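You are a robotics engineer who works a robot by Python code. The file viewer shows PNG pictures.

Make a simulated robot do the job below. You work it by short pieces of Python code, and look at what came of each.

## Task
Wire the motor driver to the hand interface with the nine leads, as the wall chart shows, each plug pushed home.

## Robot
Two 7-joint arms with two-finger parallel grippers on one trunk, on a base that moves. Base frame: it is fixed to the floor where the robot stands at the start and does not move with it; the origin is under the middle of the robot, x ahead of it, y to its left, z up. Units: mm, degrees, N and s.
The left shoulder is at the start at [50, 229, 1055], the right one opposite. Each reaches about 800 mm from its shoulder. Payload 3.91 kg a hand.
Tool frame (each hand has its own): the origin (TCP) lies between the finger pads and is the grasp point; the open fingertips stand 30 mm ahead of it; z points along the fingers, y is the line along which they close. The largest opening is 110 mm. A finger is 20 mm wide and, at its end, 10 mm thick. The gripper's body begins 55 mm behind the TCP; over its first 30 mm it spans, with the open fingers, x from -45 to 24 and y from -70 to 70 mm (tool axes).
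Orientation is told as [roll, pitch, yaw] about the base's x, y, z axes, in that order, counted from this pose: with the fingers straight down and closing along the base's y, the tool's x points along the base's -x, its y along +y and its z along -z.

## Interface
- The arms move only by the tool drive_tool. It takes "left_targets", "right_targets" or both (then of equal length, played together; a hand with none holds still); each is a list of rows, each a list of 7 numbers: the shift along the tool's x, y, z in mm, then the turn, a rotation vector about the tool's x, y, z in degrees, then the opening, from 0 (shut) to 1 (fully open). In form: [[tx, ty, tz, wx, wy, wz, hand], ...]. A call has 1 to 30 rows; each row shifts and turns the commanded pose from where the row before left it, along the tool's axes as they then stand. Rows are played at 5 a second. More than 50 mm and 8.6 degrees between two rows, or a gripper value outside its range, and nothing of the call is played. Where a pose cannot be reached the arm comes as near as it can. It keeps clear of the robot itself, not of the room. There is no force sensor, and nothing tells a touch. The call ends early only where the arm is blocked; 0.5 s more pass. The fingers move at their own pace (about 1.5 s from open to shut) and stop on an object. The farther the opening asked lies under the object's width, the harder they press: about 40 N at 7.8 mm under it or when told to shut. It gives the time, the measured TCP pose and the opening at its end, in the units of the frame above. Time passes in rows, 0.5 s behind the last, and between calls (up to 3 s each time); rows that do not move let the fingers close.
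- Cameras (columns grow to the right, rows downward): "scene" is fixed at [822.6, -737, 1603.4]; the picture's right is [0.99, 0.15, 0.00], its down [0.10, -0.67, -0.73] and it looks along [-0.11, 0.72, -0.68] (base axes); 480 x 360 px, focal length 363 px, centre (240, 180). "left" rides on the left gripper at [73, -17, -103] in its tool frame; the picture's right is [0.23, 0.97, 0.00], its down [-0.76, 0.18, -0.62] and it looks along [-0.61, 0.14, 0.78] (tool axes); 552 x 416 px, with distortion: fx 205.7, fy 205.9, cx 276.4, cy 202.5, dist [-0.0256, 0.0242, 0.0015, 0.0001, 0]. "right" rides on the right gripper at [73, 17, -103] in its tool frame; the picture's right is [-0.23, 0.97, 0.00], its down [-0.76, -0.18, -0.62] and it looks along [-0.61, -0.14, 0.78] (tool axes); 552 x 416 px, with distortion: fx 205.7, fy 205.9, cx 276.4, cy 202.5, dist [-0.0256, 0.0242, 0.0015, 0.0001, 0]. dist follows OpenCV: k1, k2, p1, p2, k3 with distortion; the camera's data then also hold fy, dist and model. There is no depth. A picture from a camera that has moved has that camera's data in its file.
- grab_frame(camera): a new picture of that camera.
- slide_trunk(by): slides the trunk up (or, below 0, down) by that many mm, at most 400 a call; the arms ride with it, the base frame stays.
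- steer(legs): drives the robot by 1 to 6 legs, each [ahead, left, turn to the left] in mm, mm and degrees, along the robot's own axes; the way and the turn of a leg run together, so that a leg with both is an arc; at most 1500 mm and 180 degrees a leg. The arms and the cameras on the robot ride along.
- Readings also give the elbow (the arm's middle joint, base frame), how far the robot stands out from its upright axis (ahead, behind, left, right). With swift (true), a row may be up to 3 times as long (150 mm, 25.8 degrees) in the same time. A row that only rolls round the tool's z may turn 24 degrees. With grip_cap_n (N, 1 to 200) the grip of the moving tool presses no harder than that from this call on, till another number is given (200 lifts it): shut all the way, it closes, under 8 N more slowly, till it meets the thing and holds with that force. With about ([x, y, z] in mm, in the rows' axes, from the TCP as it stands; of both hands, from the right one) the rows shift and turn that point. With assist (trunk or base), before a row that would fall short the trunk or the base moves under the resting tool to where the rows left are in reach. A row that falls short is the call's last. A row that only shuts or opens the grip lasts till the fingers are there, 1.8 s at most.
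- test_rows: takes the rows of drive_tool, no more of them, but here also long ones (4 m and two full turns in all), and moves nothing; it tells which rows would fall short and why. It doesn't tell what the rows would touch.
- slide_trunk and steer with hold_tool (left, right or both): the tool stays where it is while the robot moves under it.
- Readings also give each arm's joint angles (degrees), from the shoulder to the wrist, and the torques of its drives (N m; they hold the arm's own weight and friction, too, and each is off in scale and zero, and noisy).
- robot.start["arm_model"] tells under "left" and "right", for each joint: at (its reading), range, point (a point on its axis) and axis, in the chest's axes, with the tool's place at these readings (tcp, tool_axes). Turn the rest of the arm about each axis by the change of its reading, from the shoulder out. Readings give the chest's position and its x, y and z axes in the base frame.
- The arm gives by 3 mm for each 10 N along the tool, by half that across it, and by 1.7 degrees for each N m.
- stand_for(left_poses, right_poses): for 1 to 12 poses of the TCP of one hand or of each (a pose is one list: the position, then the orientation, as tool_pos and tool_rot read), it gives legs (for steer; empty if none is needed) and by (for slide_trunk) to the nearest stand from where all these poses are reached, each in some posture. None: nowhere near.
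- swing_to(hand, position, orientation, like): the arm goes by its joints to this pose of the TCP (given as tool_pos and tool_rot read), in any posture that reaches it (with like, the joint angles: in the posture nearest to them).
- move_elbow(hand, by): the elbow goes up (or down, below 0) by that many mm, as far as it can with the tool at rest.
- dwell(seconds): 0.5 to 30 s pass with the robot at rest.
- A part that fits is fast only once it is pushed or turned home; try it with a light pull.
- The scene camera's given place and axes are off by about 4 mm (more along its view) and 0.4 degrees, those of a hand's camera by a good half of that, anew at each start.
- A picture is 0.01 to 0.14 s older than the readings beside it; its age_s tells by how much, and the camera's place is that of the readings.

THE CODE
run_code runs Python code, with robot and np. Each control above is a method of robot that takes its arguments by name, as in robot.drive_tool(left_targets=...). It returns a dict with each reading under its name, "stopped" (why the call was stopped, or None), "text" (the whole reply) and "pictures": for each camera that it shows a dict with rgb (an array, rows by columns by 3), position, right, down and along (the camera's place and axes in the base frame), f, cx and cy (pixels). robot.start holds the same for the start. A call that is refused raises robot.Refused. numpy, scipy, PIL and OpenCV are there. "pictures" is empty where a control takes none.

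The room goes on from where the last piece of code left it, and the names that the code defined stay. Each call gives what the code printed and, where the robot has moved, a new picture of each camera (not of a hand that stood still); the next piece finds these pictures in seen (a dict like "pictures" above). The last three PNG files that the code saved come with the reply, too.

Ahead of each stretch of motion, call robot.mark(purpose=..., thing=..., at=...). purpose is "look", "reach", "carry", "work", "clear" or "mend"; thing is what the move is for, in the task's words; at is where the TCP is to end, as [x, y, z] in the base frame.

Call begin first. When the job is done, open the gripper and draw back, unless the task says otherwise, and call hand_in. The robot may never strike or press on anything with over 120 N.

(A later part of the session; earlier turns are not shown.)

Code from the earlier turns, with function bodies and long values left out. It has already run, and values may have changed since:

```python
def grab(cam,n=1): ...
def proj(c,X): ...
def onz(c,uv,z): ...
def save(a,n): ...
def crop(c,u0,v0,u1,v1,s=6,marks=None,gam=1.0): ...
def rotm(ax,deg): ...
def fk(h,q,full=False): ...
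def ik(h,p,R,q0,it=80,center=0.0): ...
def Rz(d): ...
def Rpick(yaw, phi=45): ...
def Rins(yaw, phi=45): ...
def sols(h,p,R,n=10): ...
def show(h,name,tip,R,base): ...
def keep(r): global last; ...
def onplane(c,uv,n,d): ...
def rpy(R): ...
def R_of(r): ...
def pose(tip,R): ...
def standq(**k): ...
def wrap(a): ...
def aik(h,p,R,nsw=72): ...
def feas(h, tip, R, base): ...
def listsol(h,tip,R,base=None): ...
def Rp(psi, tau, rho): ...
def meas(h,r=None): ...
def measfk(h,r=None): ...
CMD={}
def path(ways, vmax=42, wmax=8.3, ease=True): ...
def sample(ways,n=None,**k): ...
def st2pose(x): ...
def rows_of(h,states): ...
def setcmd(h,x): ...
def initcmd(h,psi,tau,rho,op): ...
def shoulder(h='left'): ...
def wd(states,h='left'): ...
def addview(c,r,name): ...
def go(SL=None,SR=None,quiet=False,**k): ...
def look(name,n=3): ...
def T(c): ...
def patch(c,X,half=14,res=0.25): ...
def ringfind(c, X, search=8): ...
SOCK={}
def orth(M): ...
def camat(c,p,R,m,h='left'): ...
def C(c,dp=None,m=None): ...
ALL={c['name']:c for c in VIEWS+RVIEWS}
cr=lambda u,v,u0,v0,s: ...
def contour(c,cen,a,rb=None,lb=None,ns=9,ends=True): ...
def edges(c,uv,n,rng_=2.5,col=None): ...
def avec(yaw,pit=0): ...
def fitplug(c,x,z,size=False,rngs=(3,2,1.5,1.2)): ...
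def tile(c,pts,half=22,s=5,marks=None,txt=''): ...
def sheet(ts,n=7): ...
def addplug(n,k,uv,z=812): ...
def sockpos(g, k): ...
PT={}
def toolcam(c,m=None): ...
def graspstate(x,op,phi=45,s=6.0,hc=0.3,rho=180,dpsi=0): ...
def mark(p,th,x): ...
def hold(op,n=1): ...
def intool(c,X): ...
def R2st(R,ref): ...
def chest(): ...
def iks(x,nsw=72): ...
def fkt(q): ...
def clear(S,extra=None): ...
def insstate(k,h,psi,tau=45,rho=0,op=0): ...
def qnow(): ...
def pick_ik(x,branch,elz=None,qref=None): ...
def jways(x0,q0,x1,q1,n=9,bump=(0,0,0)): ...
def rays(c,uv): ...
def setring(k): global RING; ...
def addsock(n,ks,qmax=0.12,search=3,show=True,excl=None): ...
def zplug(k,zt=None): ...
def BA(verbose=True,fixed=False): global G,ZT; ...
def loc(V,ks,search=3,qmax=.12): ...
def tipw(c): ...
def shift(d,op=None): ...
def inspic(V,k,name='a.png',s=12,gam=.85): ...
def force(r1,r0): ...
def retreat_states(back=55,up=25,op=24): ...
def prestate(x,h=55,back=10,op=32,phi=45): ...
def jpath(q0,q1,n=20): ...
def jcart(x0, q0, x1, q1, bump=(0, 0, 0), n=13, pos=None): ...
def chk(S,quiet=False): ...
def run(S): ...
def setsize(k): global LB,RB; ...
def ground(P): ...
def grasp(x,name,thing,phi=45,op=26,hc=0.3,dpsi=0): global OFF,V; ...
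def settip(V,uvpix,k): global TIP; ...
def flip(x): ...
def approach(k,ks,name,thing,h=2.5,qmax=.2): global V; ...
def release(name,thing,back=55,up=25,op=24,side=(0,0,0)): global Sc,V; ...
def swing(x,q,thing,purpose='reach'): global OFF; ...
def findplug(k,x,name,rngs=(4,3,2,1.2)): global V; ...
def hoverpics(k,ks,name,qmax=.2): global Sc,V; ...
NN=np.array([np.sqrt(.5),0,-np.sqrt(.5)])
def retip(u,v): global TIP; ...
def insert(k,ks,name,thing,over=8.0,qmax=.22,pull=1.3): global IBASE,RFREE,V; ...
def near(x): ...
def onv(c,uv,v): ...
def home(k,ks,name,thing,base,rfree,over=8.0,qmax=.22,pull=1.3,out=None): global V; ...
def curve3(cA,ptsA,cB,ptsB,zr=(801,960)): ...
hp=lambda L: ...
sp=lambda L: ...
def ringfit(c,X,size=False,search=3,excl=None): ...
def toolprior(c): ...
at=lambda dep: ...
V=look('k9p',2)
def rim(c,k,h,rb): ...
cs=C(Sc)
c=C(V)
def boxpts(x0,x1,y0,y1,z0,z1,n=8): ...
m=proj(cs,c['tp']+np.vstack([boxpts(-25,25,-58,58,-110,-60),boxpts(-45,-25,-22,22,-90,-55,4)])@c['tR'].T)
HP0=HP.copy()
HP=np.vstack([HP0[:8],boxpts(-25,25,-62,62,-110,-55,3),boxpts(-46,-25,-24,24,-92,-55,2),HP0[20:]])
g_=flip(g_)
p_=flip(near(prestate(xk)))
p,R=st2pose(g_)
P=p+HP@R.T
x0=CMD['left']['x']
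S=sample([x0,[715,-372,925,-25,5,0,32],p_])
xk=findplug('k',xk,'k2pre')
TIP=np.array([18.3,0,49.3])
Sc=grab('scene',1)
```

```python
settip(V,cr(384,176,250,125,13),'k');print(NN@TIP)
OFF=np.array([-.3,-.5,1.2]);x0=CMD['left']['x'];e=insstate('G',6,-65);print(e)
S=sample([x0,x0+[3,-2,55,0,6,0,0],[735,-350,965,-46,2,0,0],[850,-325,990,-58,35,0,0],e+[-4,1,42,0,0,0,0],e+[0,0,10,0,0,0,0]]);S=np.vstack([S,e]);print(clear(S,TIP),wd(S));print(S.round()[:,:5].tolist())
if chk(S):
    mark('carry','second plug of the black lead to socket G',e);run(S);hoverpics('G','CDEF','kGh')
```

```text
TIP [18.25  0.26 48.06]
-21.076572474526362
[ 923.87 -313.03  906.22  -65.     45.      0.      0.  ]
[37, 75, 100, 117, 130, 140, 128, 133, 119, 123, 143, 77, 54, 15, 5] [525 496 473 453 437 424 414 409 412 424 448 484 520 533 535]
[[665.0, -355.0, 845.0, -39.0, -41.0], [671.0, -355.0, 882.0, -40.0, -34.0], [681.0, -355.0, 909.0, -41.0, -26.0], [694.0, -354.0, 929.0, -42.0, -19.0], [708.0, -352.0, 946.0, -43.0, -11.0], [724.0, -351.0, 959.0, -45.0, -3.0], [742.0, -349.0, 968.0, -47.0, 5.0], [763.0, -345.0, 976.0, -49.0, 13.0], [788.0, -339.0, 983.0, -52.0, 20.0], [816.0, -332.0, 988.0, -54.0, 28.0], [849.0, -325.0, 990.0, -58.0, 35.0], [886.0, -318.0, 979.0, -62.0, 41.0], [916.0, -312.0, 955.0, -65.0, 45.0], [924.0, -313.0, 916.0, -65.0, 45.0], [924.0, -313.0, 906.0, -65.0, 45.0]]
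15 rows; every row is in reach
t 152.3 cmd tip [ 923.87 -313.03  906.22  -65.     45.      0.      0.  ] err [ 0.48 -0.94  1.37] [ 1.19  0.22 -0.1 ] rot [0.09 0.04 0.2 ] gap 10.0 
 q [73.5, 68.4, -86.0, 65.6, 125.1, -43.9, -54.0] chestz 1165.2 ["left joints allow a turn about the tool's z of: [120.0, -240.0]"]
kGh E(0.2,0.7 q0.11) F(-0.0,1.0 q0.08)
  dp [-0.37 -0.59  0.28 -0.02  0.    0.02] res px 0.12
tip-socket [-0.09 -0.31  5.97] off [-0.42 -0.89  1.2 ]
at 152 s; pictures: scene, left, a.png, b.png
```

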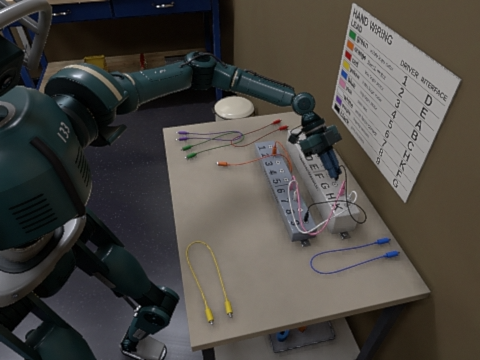

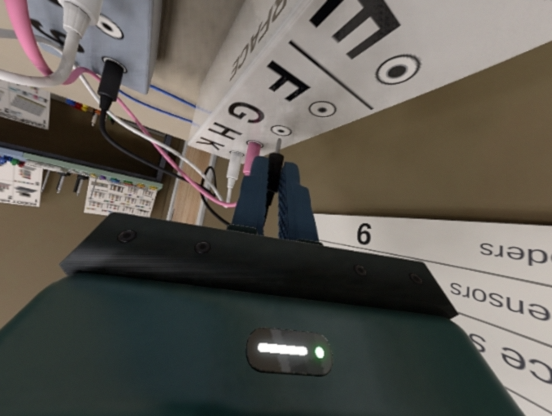

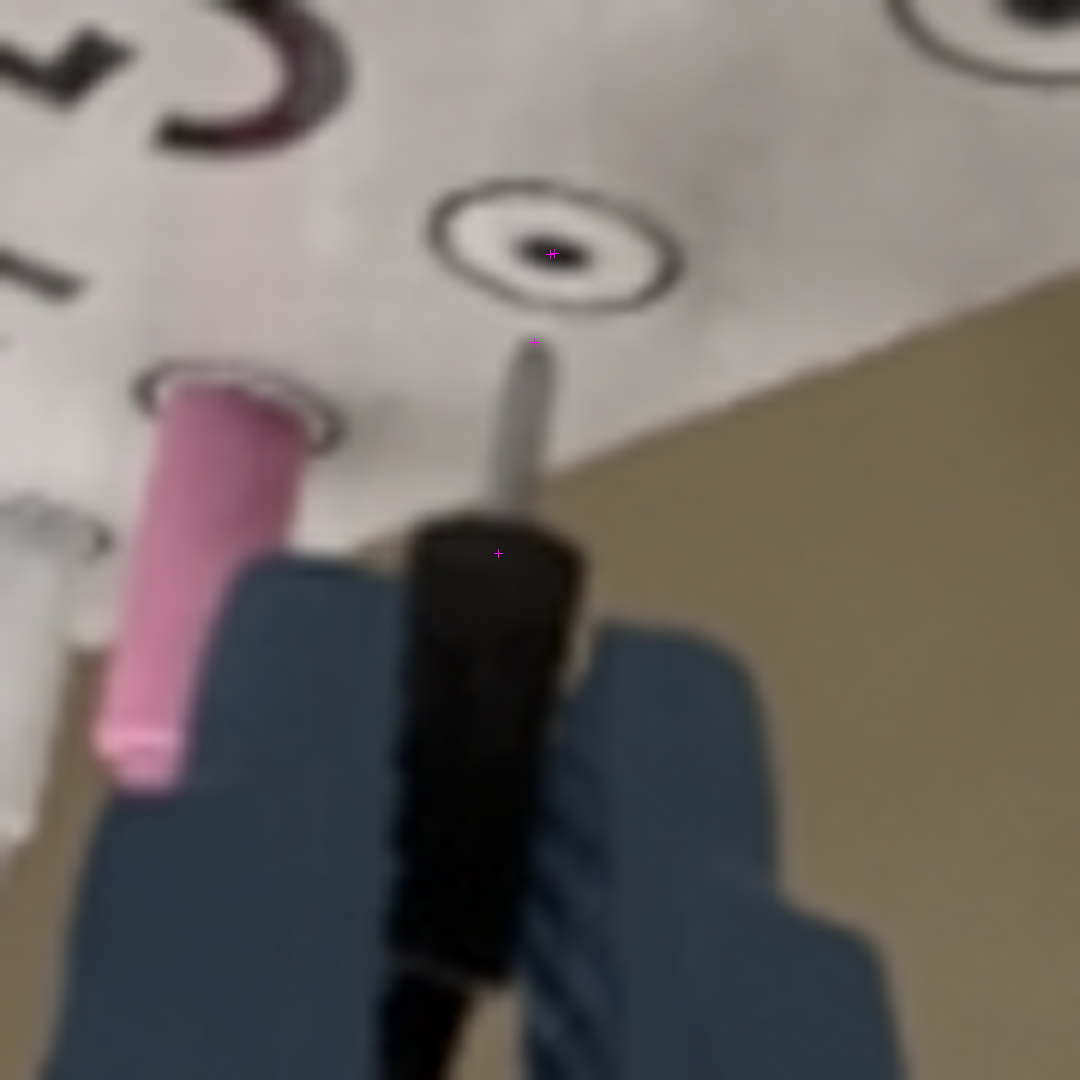

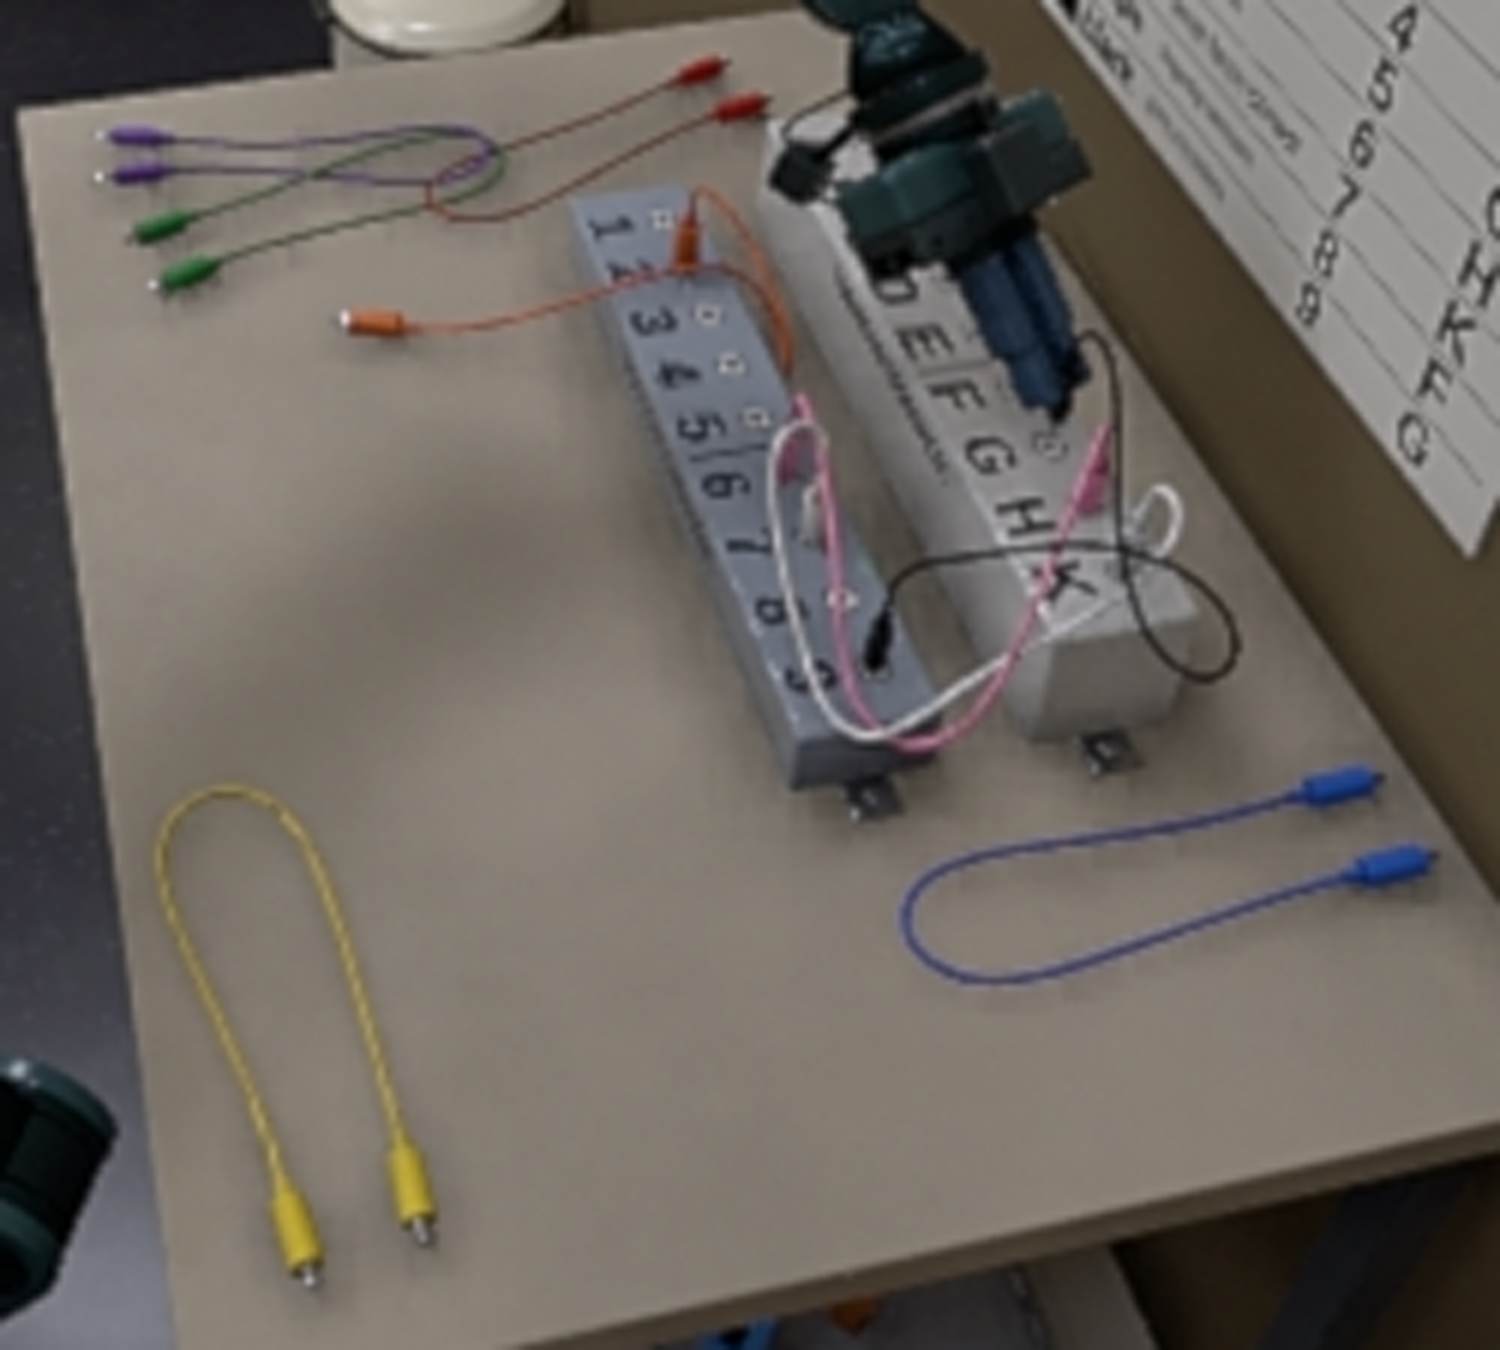

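```python
c=loc(V,'EFG',qmax=.2);retip(536,341);print(tipw(c)-SOCK['G'])
insert('G','DEF','kG','black plug in socket G')
```

```text
kGh E(0.0,0.0 q0.10) F(-0.1,0.1 q0.07) G(-0.1,0.3 q0.10)
  dp [-0.44 -0.53  0.4  -0.04  0.    0.02] res px 0.08
TIP [18.34  0.34 48.14] perp -21.07657247452634 along 47.00792310155753
[-0.08 -0.22  5.98]
t 153.4 cmd tip [ 923.95 -312.81  893.24  -65.     45.      0.      0.  ] err [0.03 1.13 4.75] [0.65 0.26 2.28] rot [0.09 0.04 0.2 ] gap 10.0 
 q [71.7, 67.8, -85.4, 64.7, 126.1, -43.1, -55.6] chestz 1165.3 ["left joints allow a turn about the tool's z of: [120.0, -240.0]"]
kGi E(0.9,0.9 q0.10) F(0.7,1.0 q0.09)
  dp [-0.76 -0.89 -0.   -0.02  0.    0.02] res px 0.1
IN [-0.5   0.41 -4.2 ] [ 2.03 -2.24 -4.93]
t 154.4 cmd tip [ 923.95 -312.81  878.24  -65.     45.      0.      0.  ] err [0.56 1.14 9.45] [-0.54  1.11  8.32] rot [-0.48 -0.15  0.33] gap 10.0 
 q [69.6, 67.2, -84.4, 63.6, 127.6, -42.2, -57.6] chestz 1166.0 ["left joints allow a turn about the tool's z of: [120.0, -240.0]"]
kGs E(-0.5,1.8 q0.15) F(-0.7,2.7 q0.13)
  dp [-0.91 -0.95  1.02 -0.02  0.    0.01] res px 0.12
PRESS [ -0.27   0.47 -13.82] [  2.85  -2.53 -12.07]
t 155.1 cmd tip [ 923.95 -312.81  887.54  -65.     45.      0.      0.  ] err [0.73 0.75 0.45] [-0.57  0.71 -1.29] rot [0.06 0.11 0.23] gap 10.0 
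 q [70.3, 67.4, -84.7, 64.1, 126.3, -42.6, -56.3] chestz 1164.5 ["left joints allow a turn about the tool's z of: [120.0, -240.0]"]
kGp E(0.8,0.8 q0.12) F(0.8,1.0 q0.13)
  dp [-1.05 -0.64  0.17 -0.01  0.    0.  ] res px 0.04
PULL [ -0.23   0.43 -13.71] [-0.61 -0.9   1.2 ]
at 155 s; pictures: scene, left, a.png
```

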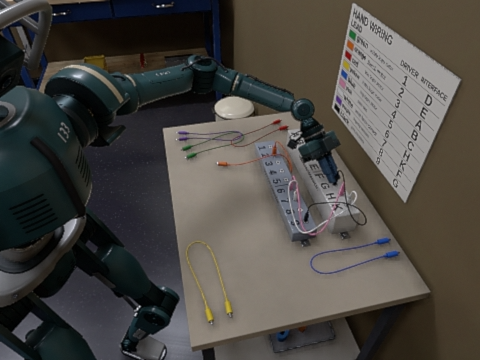

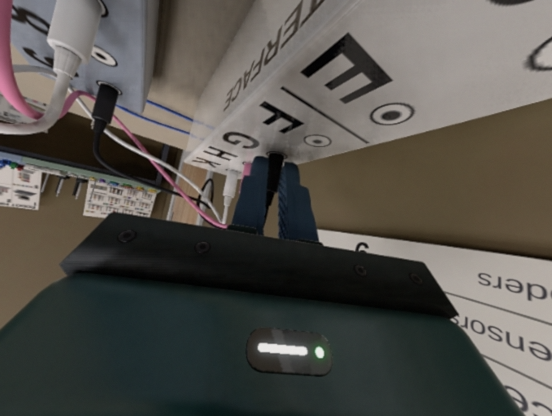

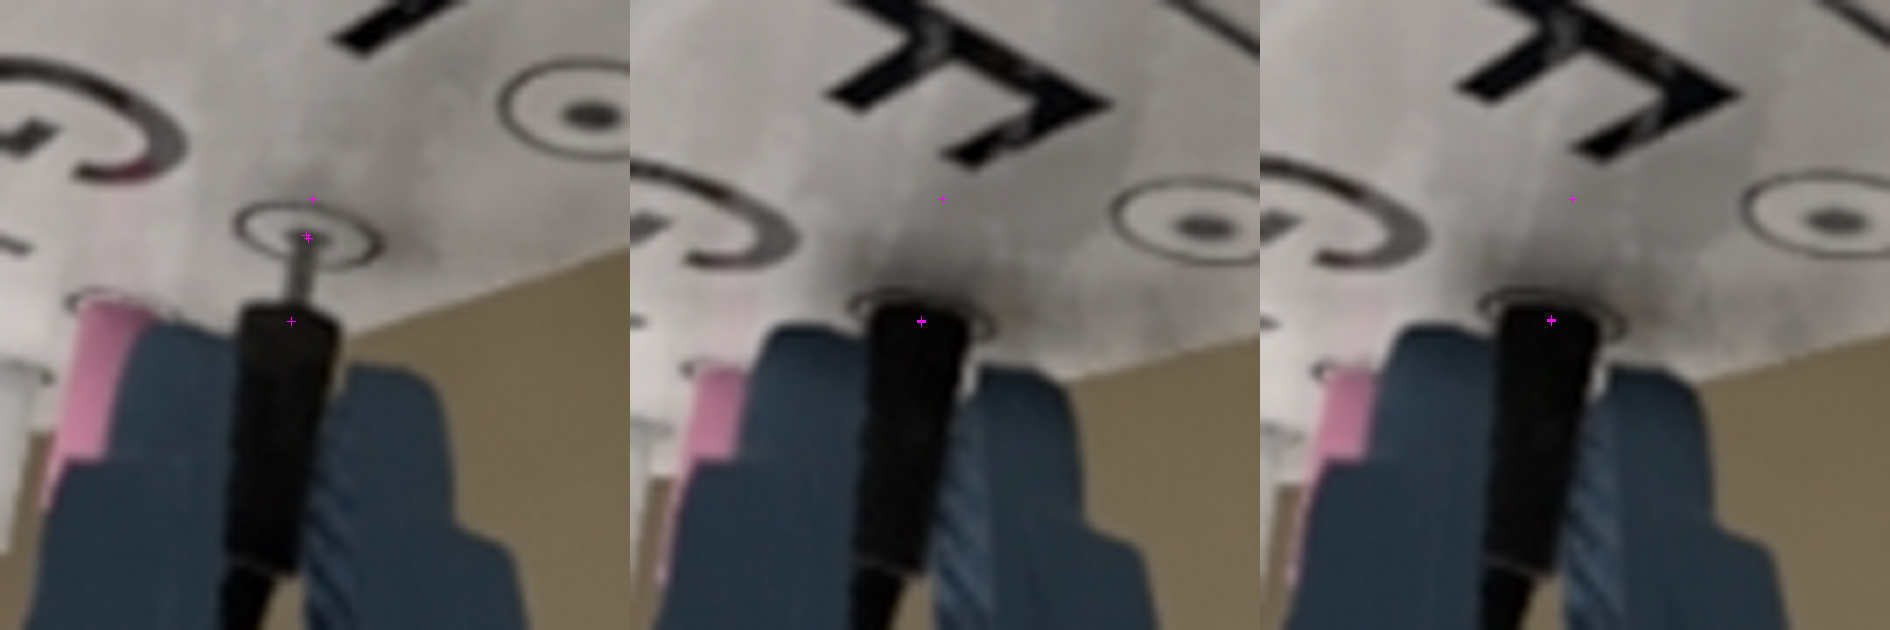

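```python
release('kGr','black plug in socket G',back=55,up=35,op=24)
c=loc(V,'DEF',qmax=.22)
m=np.vstack([rim(c,k,27,5.7) for k in 'GHK']+[rim(c,k,0,5.7) for k in 'GHK'])
save(crop(V,225,85,315,175,12,m,.6),'c.png')
```

```text
t 157.3 cmd tip [ 907.52 -277.56  961.43  -65.     45.      0.     32.  ] err [-1.4  -1.39  0.86] [-1.76 -0.47 -0.49] rot [ 0.24  0.19 -0.27] gap 32.2 
 q [76.5, 76.6, -81.6, 73.1, 120.8, -50.8, -49.3] chestz 1164.8 ["left joints allow a turn about the tool's z of: [120.0, -220.0]"]
kGr E(-0.4,1.0 q0.09) F(-0.5,1.3 q0.07)
  dp [-0.06 -0.58  0.66 -0.02 -0.    0.01] res px 0.1
at 157 s; pictures: scene, left, b.png, a.png, c.png
```

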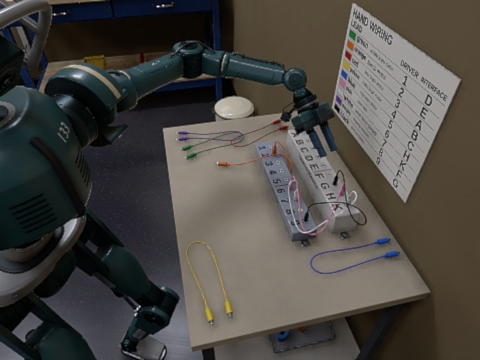

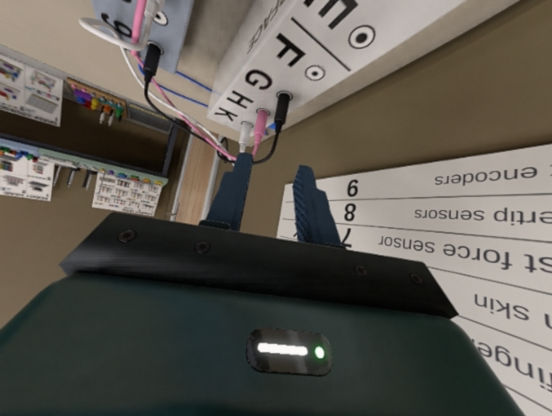

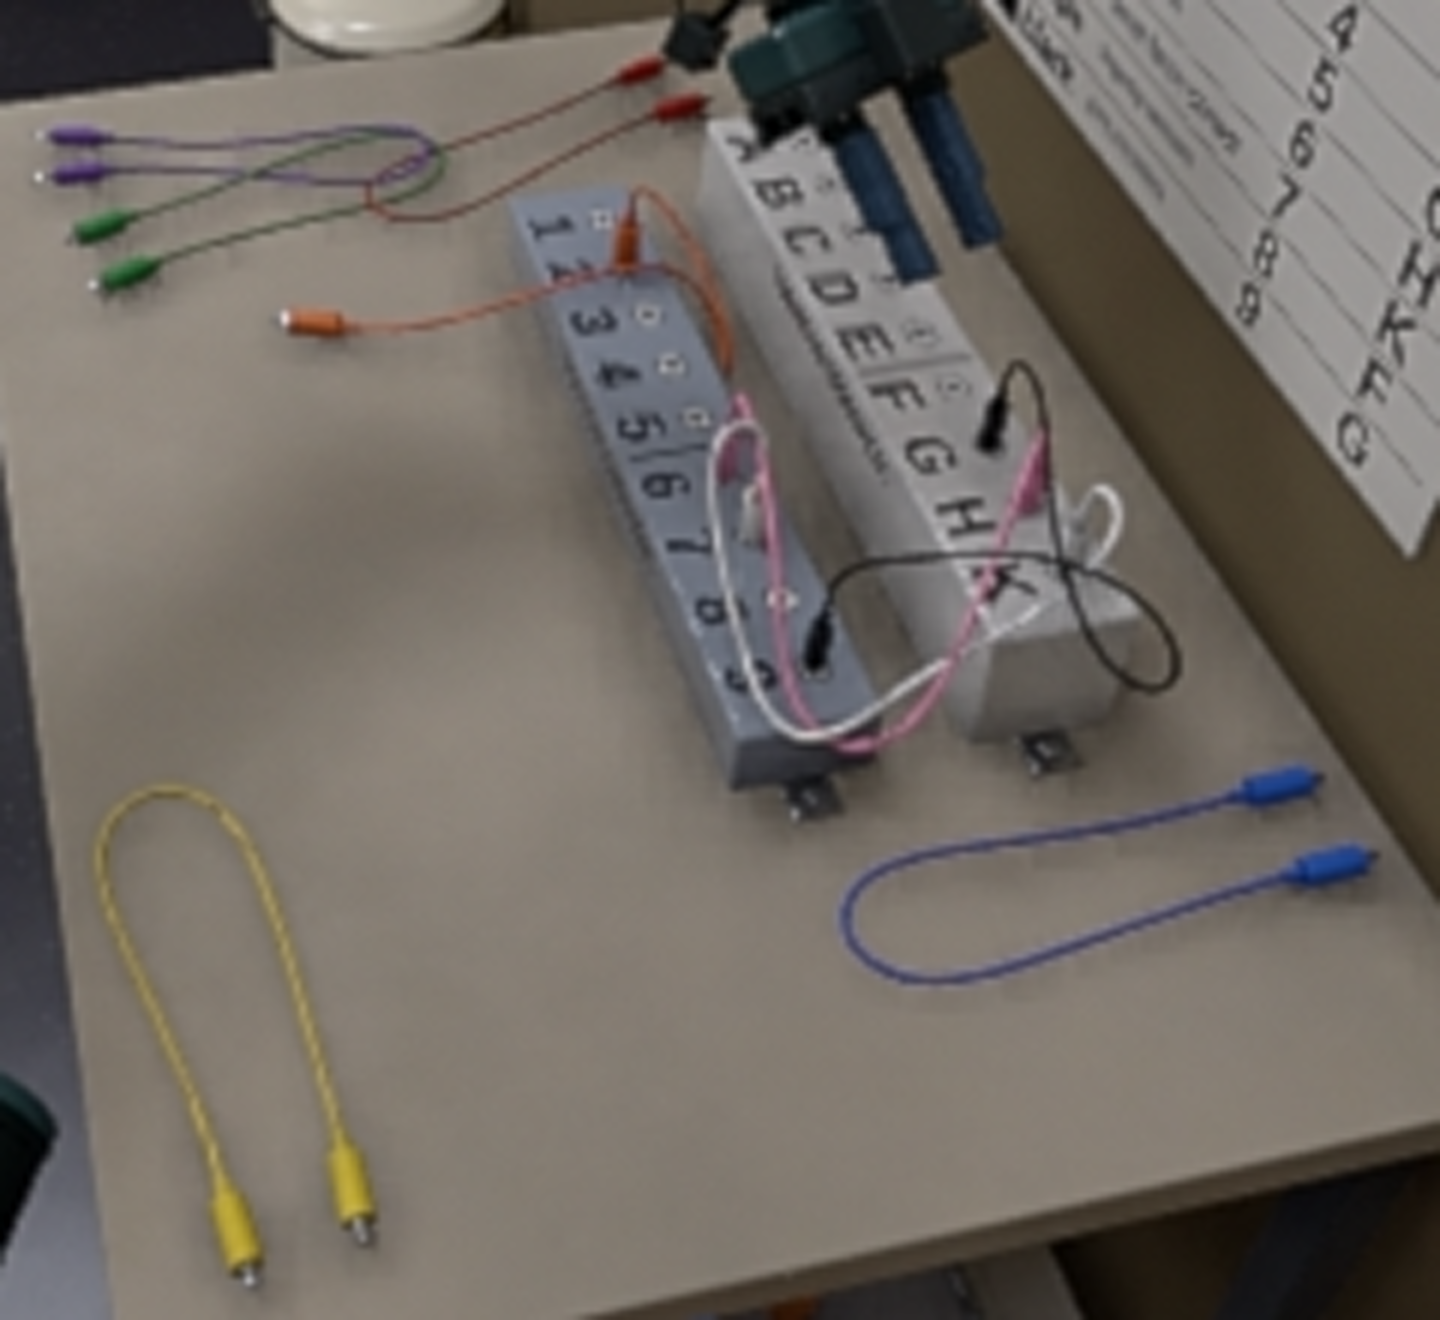

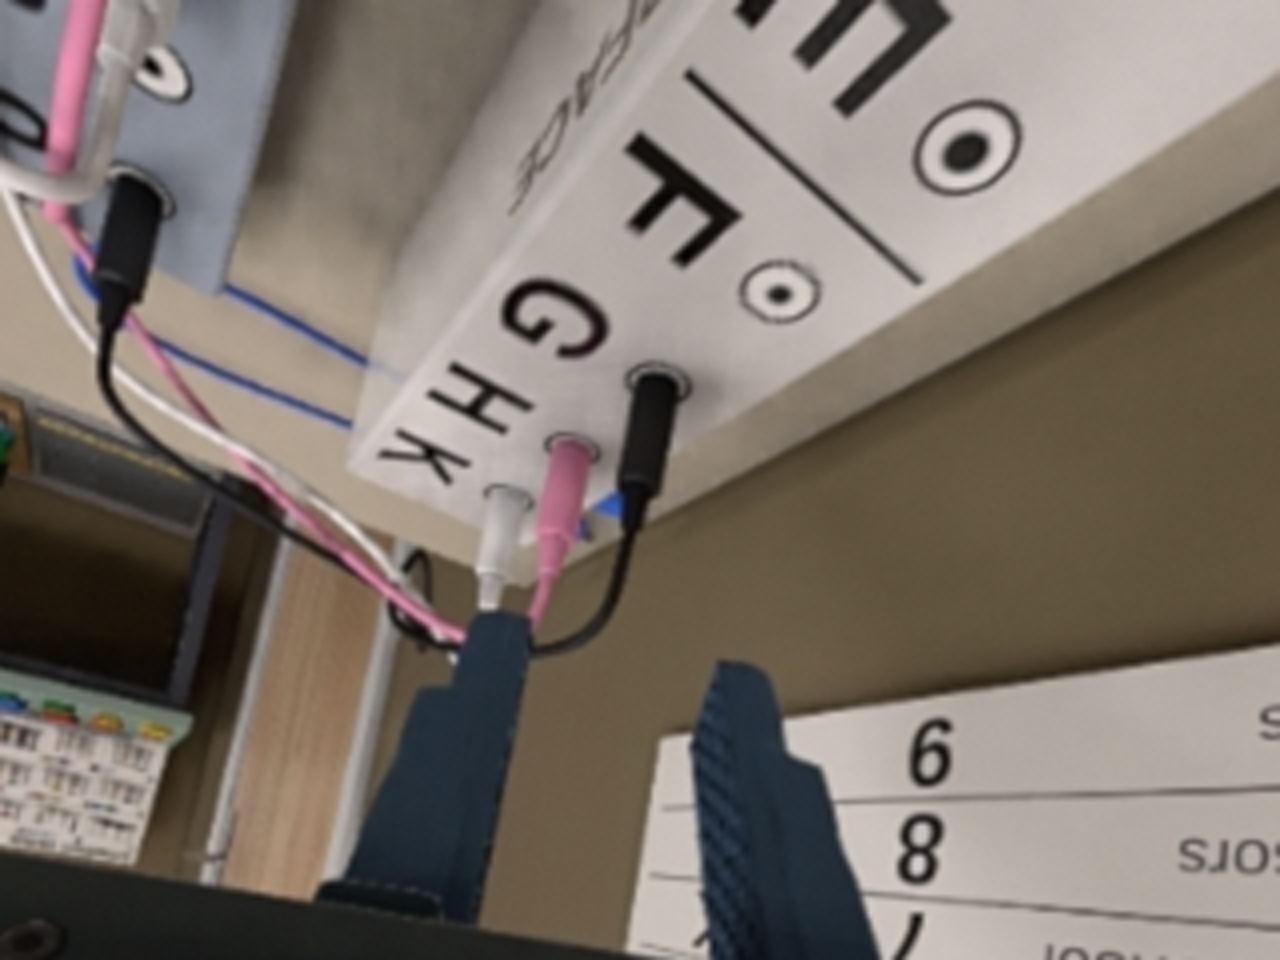

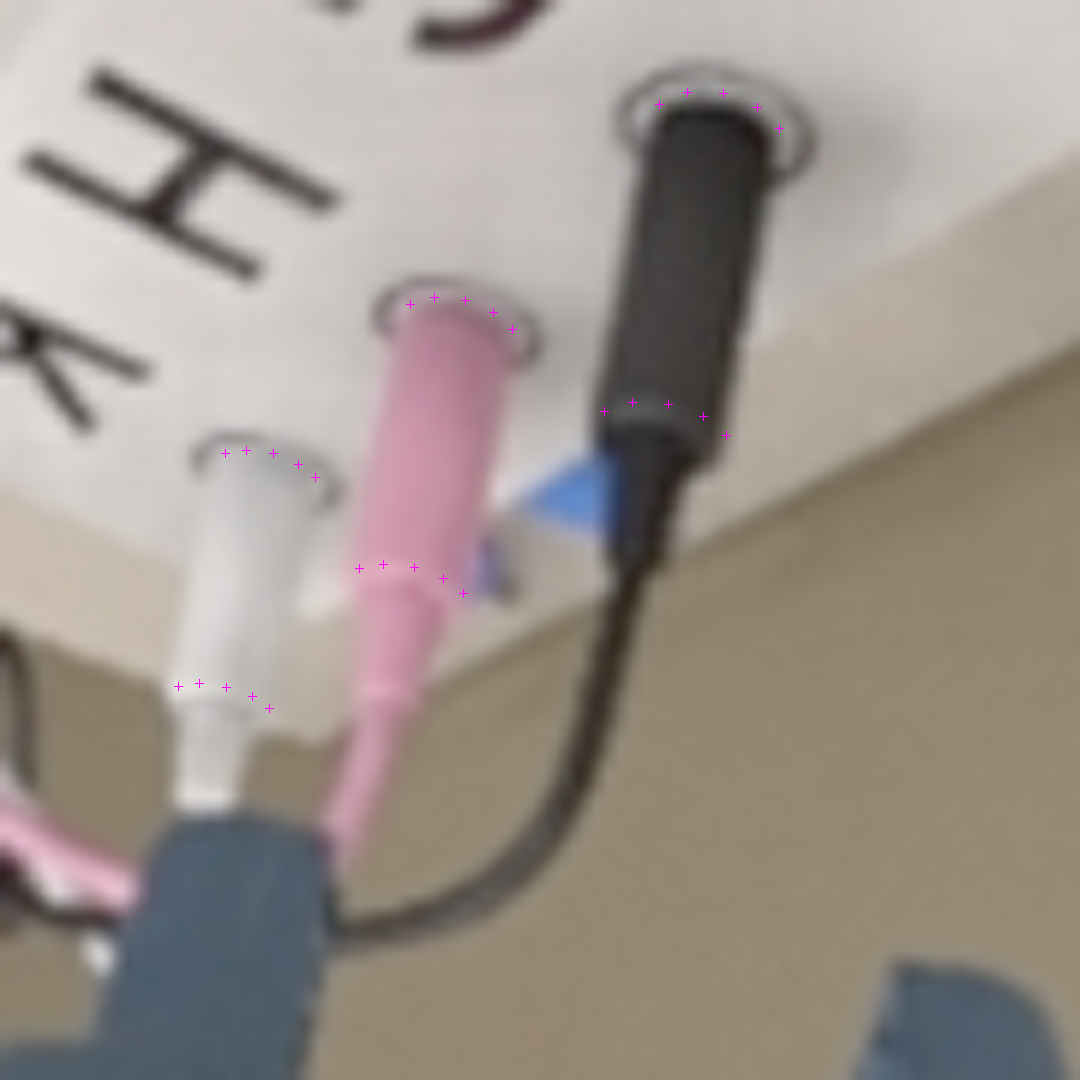

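```python
print(PT)
xu=np.array([529,96,177.]);OFF=np.array([-.4,-.5,1.2]);p_=flip(prestate(xu));p_[5]=wrap(p_[5]);print(p_)
x0=CMD['left']['x'];S=sample([x0,[830,-150,975,-48,25,0,32],[740,10,950,-28,-5,0,32],[600,85,900,-10,-33,0,32],p_]);print(clear(S),wd(S));print(S.round()[:,:5].tolist());chk(S)
```

```text
{'BL': array([1041.08,  184.37]), 'BR': array([1038.58, -642.35]), 'FL': array([462.78, 184.91]), 'FR': array([ 462.92, -641.09]), 'b0': array([ 999.1 , -484.75]), 'b1': array([1000.48, -528.57]), 'g0': array([545.49,  -7.42]), 'g1': array([535.82,  38.59]), 'k0': array([ 663.02, -301.26]), 'k1': array([ 622.86, -318.87]), 'o0': array([ 629.73, -410.08]), 'o1': array([ 585.7 , -420.02]), 'p0': array([ 739.54, -547.63]), 'p1': array([ 717.92, -586.78]), 'r0': array([901.75,  75.83]), 'r1': array([889.95, 120.07]), 'u0': array([528.94,  95.51]), 'u1': array([531.81, 133.7 ]), 'w0': array([683.92, -96.85]), 'w1': array([ 669.63, -138.09]), 'y0': array([ 553.83, -579.96]), 'y1': array([ 511.56, -584.51])}
[538.32  96.03 862.08  -3.   -45.     0.    32.  ]
[86, 102, 129, 130, 128, 123, 118, 148, 138, 126, 112, 97, 77, 54] [491 471 458 451 452 458 467 473 476 476 477 479 484 491]
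[[886.0, -242.0, 968.0, -60.0, 40.0], [864.0, -206.0, 973.0, -55.0, 34.0], [842.0, -170.0, 975.0, -51.0, 28.0], [820.0, -132.0, 975.0, -46.0, 22.0], [801.0, -92.0, 971.0, -41.0, 15.0], [783.0, -54.0, 965.0, -37.0, 9.0], [764.0, -19.0, 958.0, -32.0, 2.0], [741.0, 9.0, 950.0, -28.0, -5.0], [713.0, 32.0, 942.0, -24.0, -11.0], [679.0, 53.0, 931.0, -19.0, -18.0], [643.0, 70.0, 918.0, -15.0, -25.0], [607.0, 83.0, 903.0, -11.0, -32.0], [572.0, 91.0, 885.0, -7.0, -38.0], [538.0, 96.0, 862.0, -3.0, -45.0]]
14 rows; every row is in reach
at 157 s; pictures: scene
```

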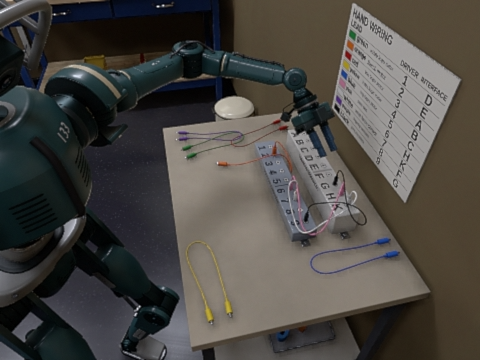

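```python
SU=S.copy();mark('reach','purple lead',p_);go(SU[:8]);V=look('loops',4);ALL['loops']=V;c=C(V)
q=proj(c,[[720,65,803]])[0];print(q)
u0_,v0_=int(q[0]-75),int(q[1]-70);save(crop(V,u0_,max(v0_,0),u0_+150,max(v0_,0)+135,9,None,.8),'a.png')
```

```text
t 159.4 cmd tip [740.97   9.06 950.3  -28.17  -4.74   0.    32.  ] err [-0.09  0.77  0.41] [-0.6   0.37 -0.97] rot [0.08 0.14 0.27] gap 32.2 
 q [75.6, 102.1, -77.7, 86.2, 92.2, -93.1, -11.0] chestz 1160.2 ["left joints allow a turn about the tool's z of: [160.0, -180.0]"]
[311.26  95.87]
at 159 s; pictures: scene, left, a.png
```

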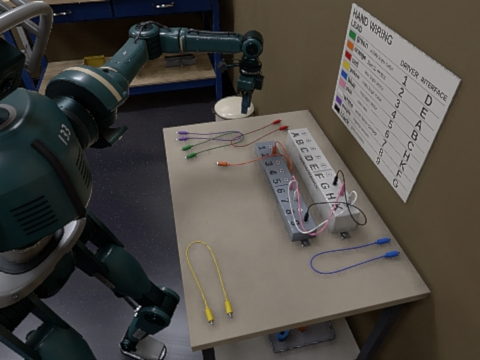

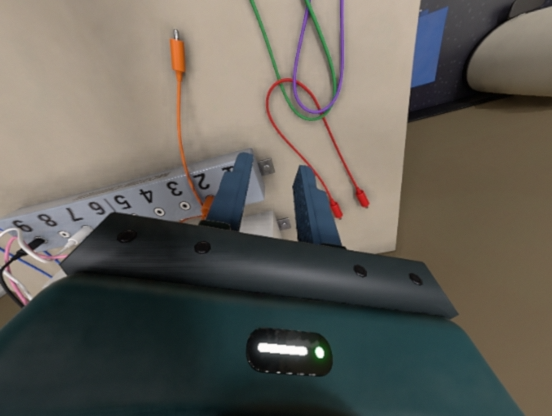

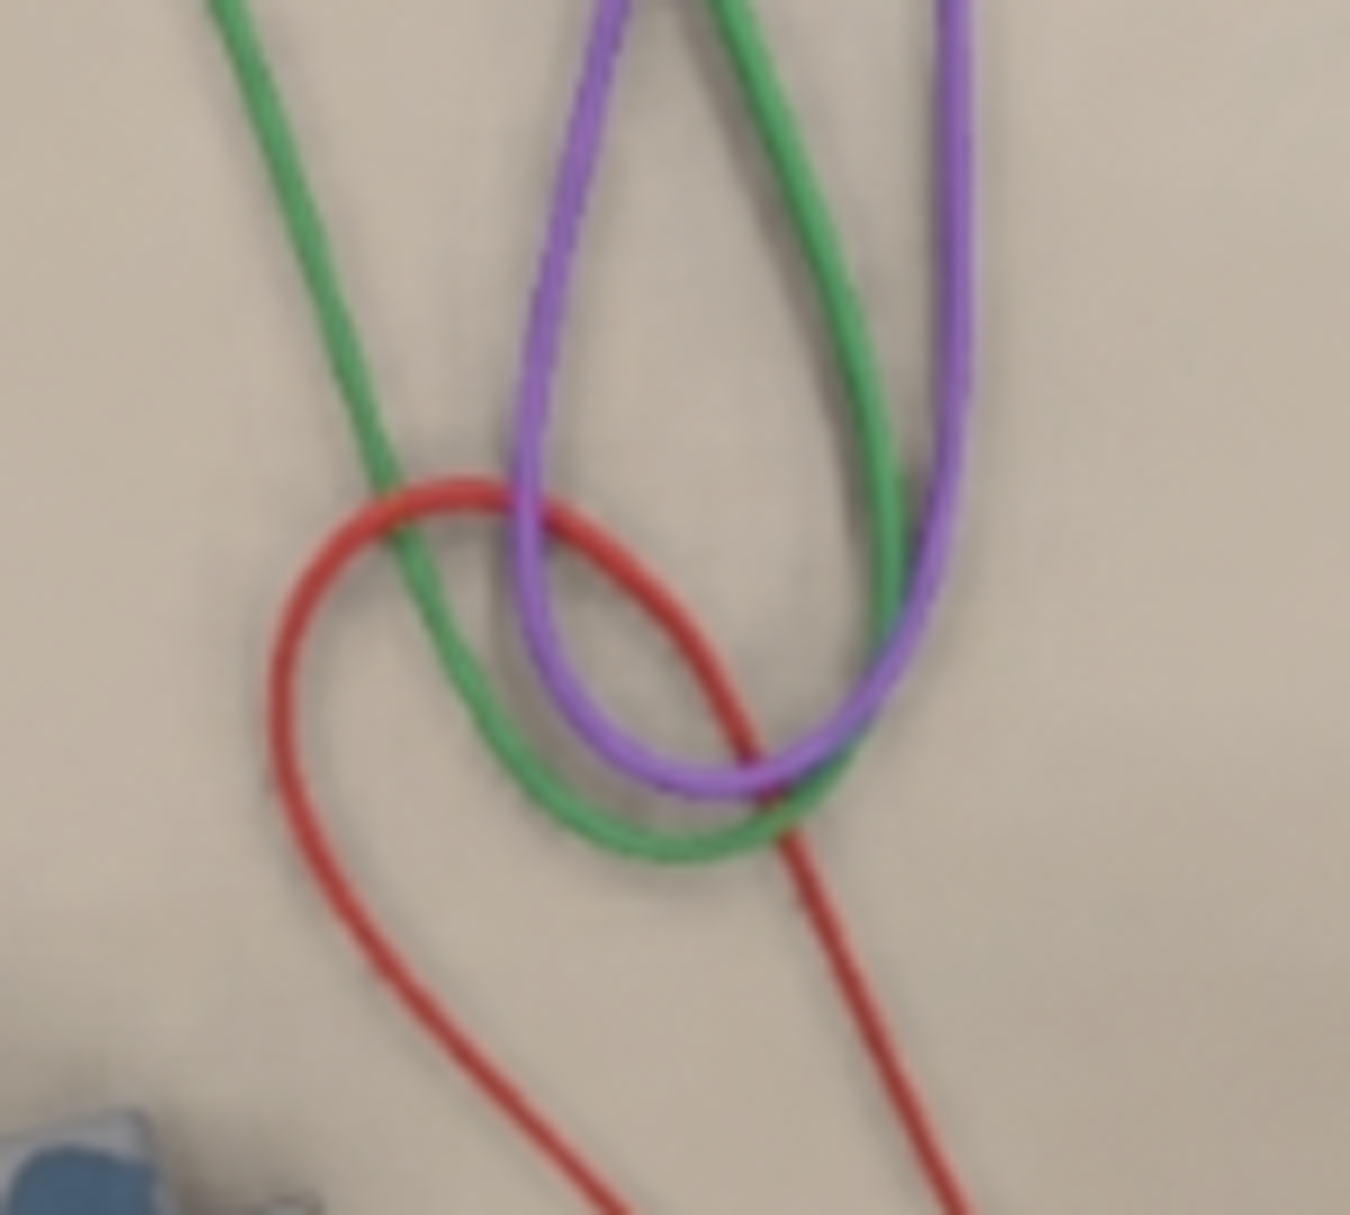

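```python
save(crop(V,270,0,360,50,14,None,.8),'a.png')
for nm,px in dict(cross=(308,3),rg1=(236+395/9,25+515/9),rg2=(236+780/9,25+820/9),pr1=(236+525/9,25+505/9),pend=(236+720/9,25+785/9),gend=(236+680/9,25+850/9),rend=(236+460/9,25+490/9)).items(): print(nm,onz(c,px,804))
a=onz(c,(177,39),zplug('o'));b=onz(c,(179,72),zplug('o'));print('orange',a,b)
```

```text
cross [635.6  75.2 804. ]
rg1 [695.51  30.59 804.  ]
rg2 [747.35  75.47 804.  ]
pr1 [698.81  47.72 804.  ]
pend [740.37  67.69 804.  ]
gend [747.76  60.62 804.  ]
rend [694.91  39.69 804.  ]
orange [628.33 -66.5  807.61] [655.46 -79.74 807.61]
at 159 s; pictures: a.png
```

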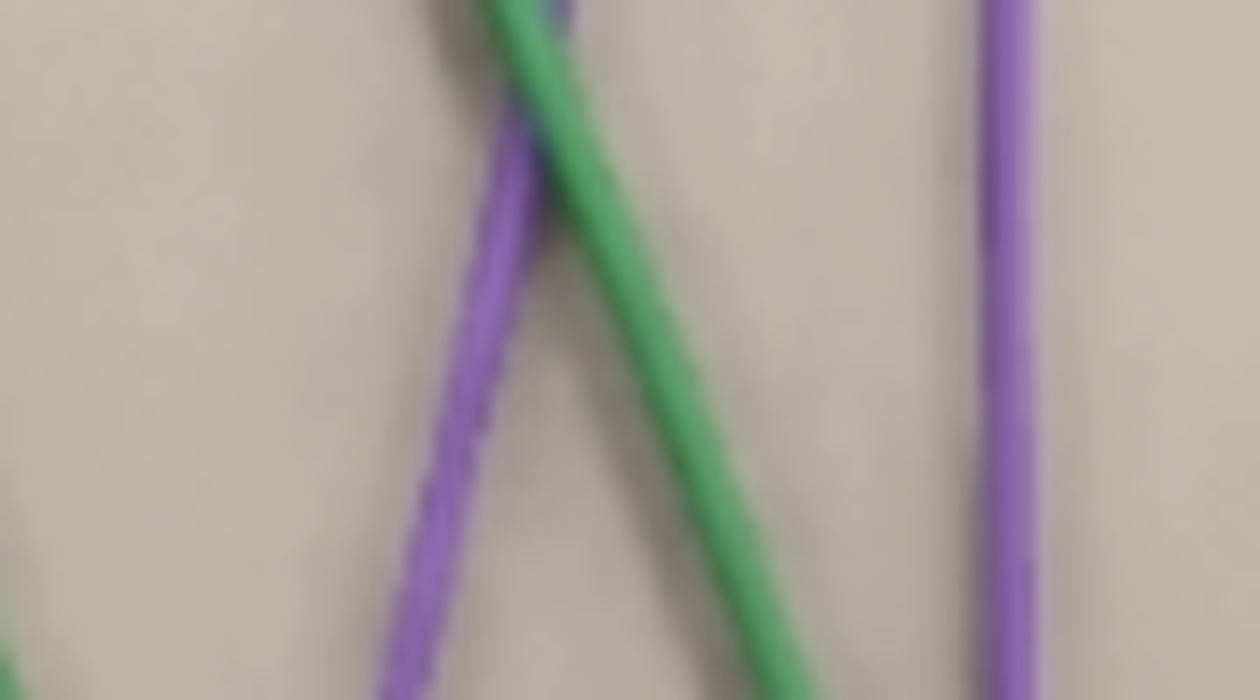

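```python
xu=np.array([531.8,133.7,160.]);p_=flip(prestate(xu));p_[5]=wrap(p_[5]);print(p_)
x0=CMD['left']['x'];S=sample([x0,[630,95,915,-23,-26,0,32],p_]);print(clear(S),wd(S))
if chk(S):
    mark('reach','first plug of the purple lead',p_);go(S);xu=findplug('u',xu,'u1pre')
```

```text
[540.59 131.15 862.08 -20.   -45.     0.    32.  ]
[141, 129, 115, 98, 77, 54] [472 472 472 472 474 478]
6 rows; every row is in reach
t 161.0 cmd tip [540.59 131.15 862.08 -20.   -45.     0.    32.  ] err [-0.69  1.5   1.71] [-0.84 -0.56  1.03] rot [-0.27 -0.12  0.21] gap 32.2 
 q [69.0, 107.6, -106.1, 84.4, 91.2, -98.7, -12.5] chestz 1166.0 ["left joints allow a turn about the tool's z of: [160.0, -180.0]"]
[532.49 134.33 162.24] 0.10783372214511491 sized [532.1  134.46 162.16   5.79  25.8 ] 0.0671462457720722 off [-1.04  0.57  0.92]
at 161 s; pictures: scene, left, a.png
```

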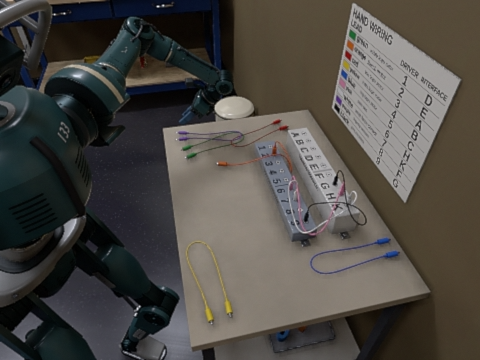

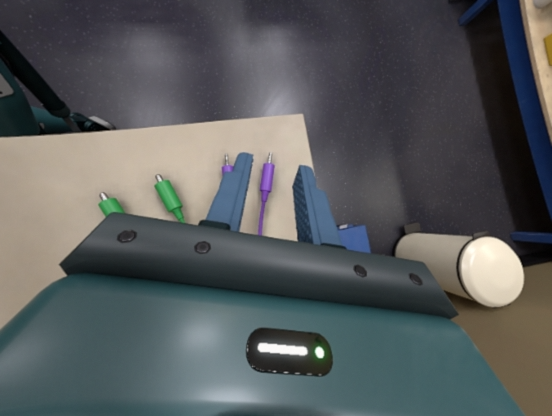

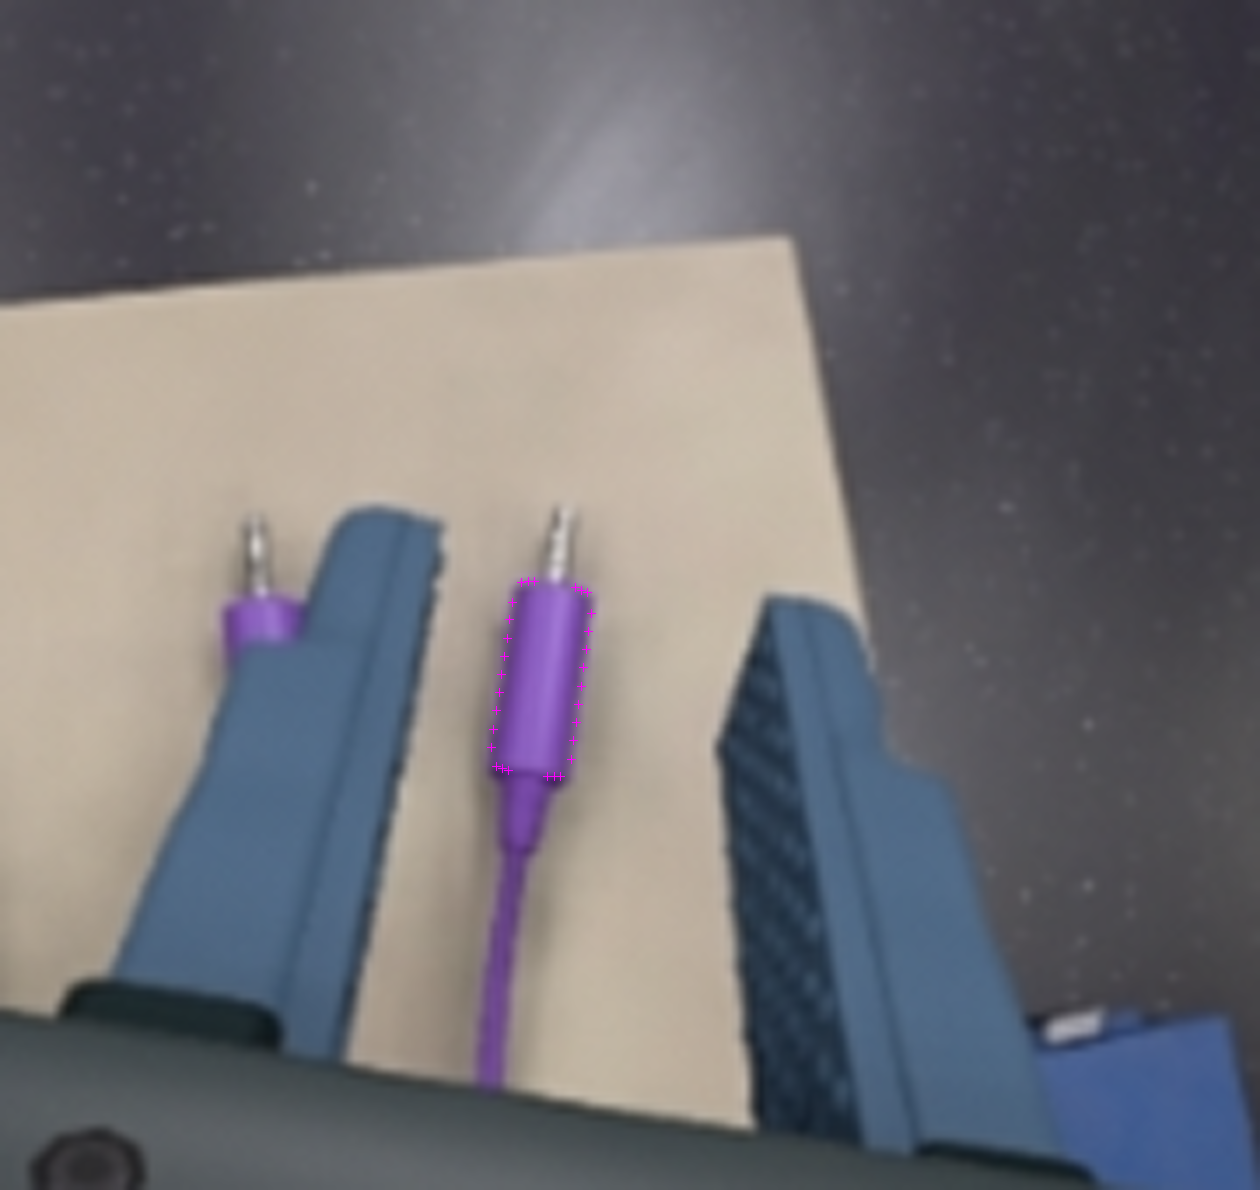

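```python
LP=14.;TIP=np.array([18.3,0,49.3])
grasp(xu,'u1g','first plug of the purple lead')
```

```text
5 rows; every row is in reach
t 162.8 cmd tip [532.12 134.22 807.36 -17.84 -45.     0.     0.  ] err [-1.32 -0.22  0.03] [-0.14 -0.12  0.73] rot [ 0.27 -0.09 -0.15] gap 10.1 
 q [66.5, 101.0, -115.7, 78.2, 96.7, -87.8, -11.8] chestz 1165.9 ["left joints allow a turn about the tool's z of: [160.0, -180.0]"]
off [-1.2  -0.19  0.3 ]
at 163 s; pictures: scene, left, a.png
```

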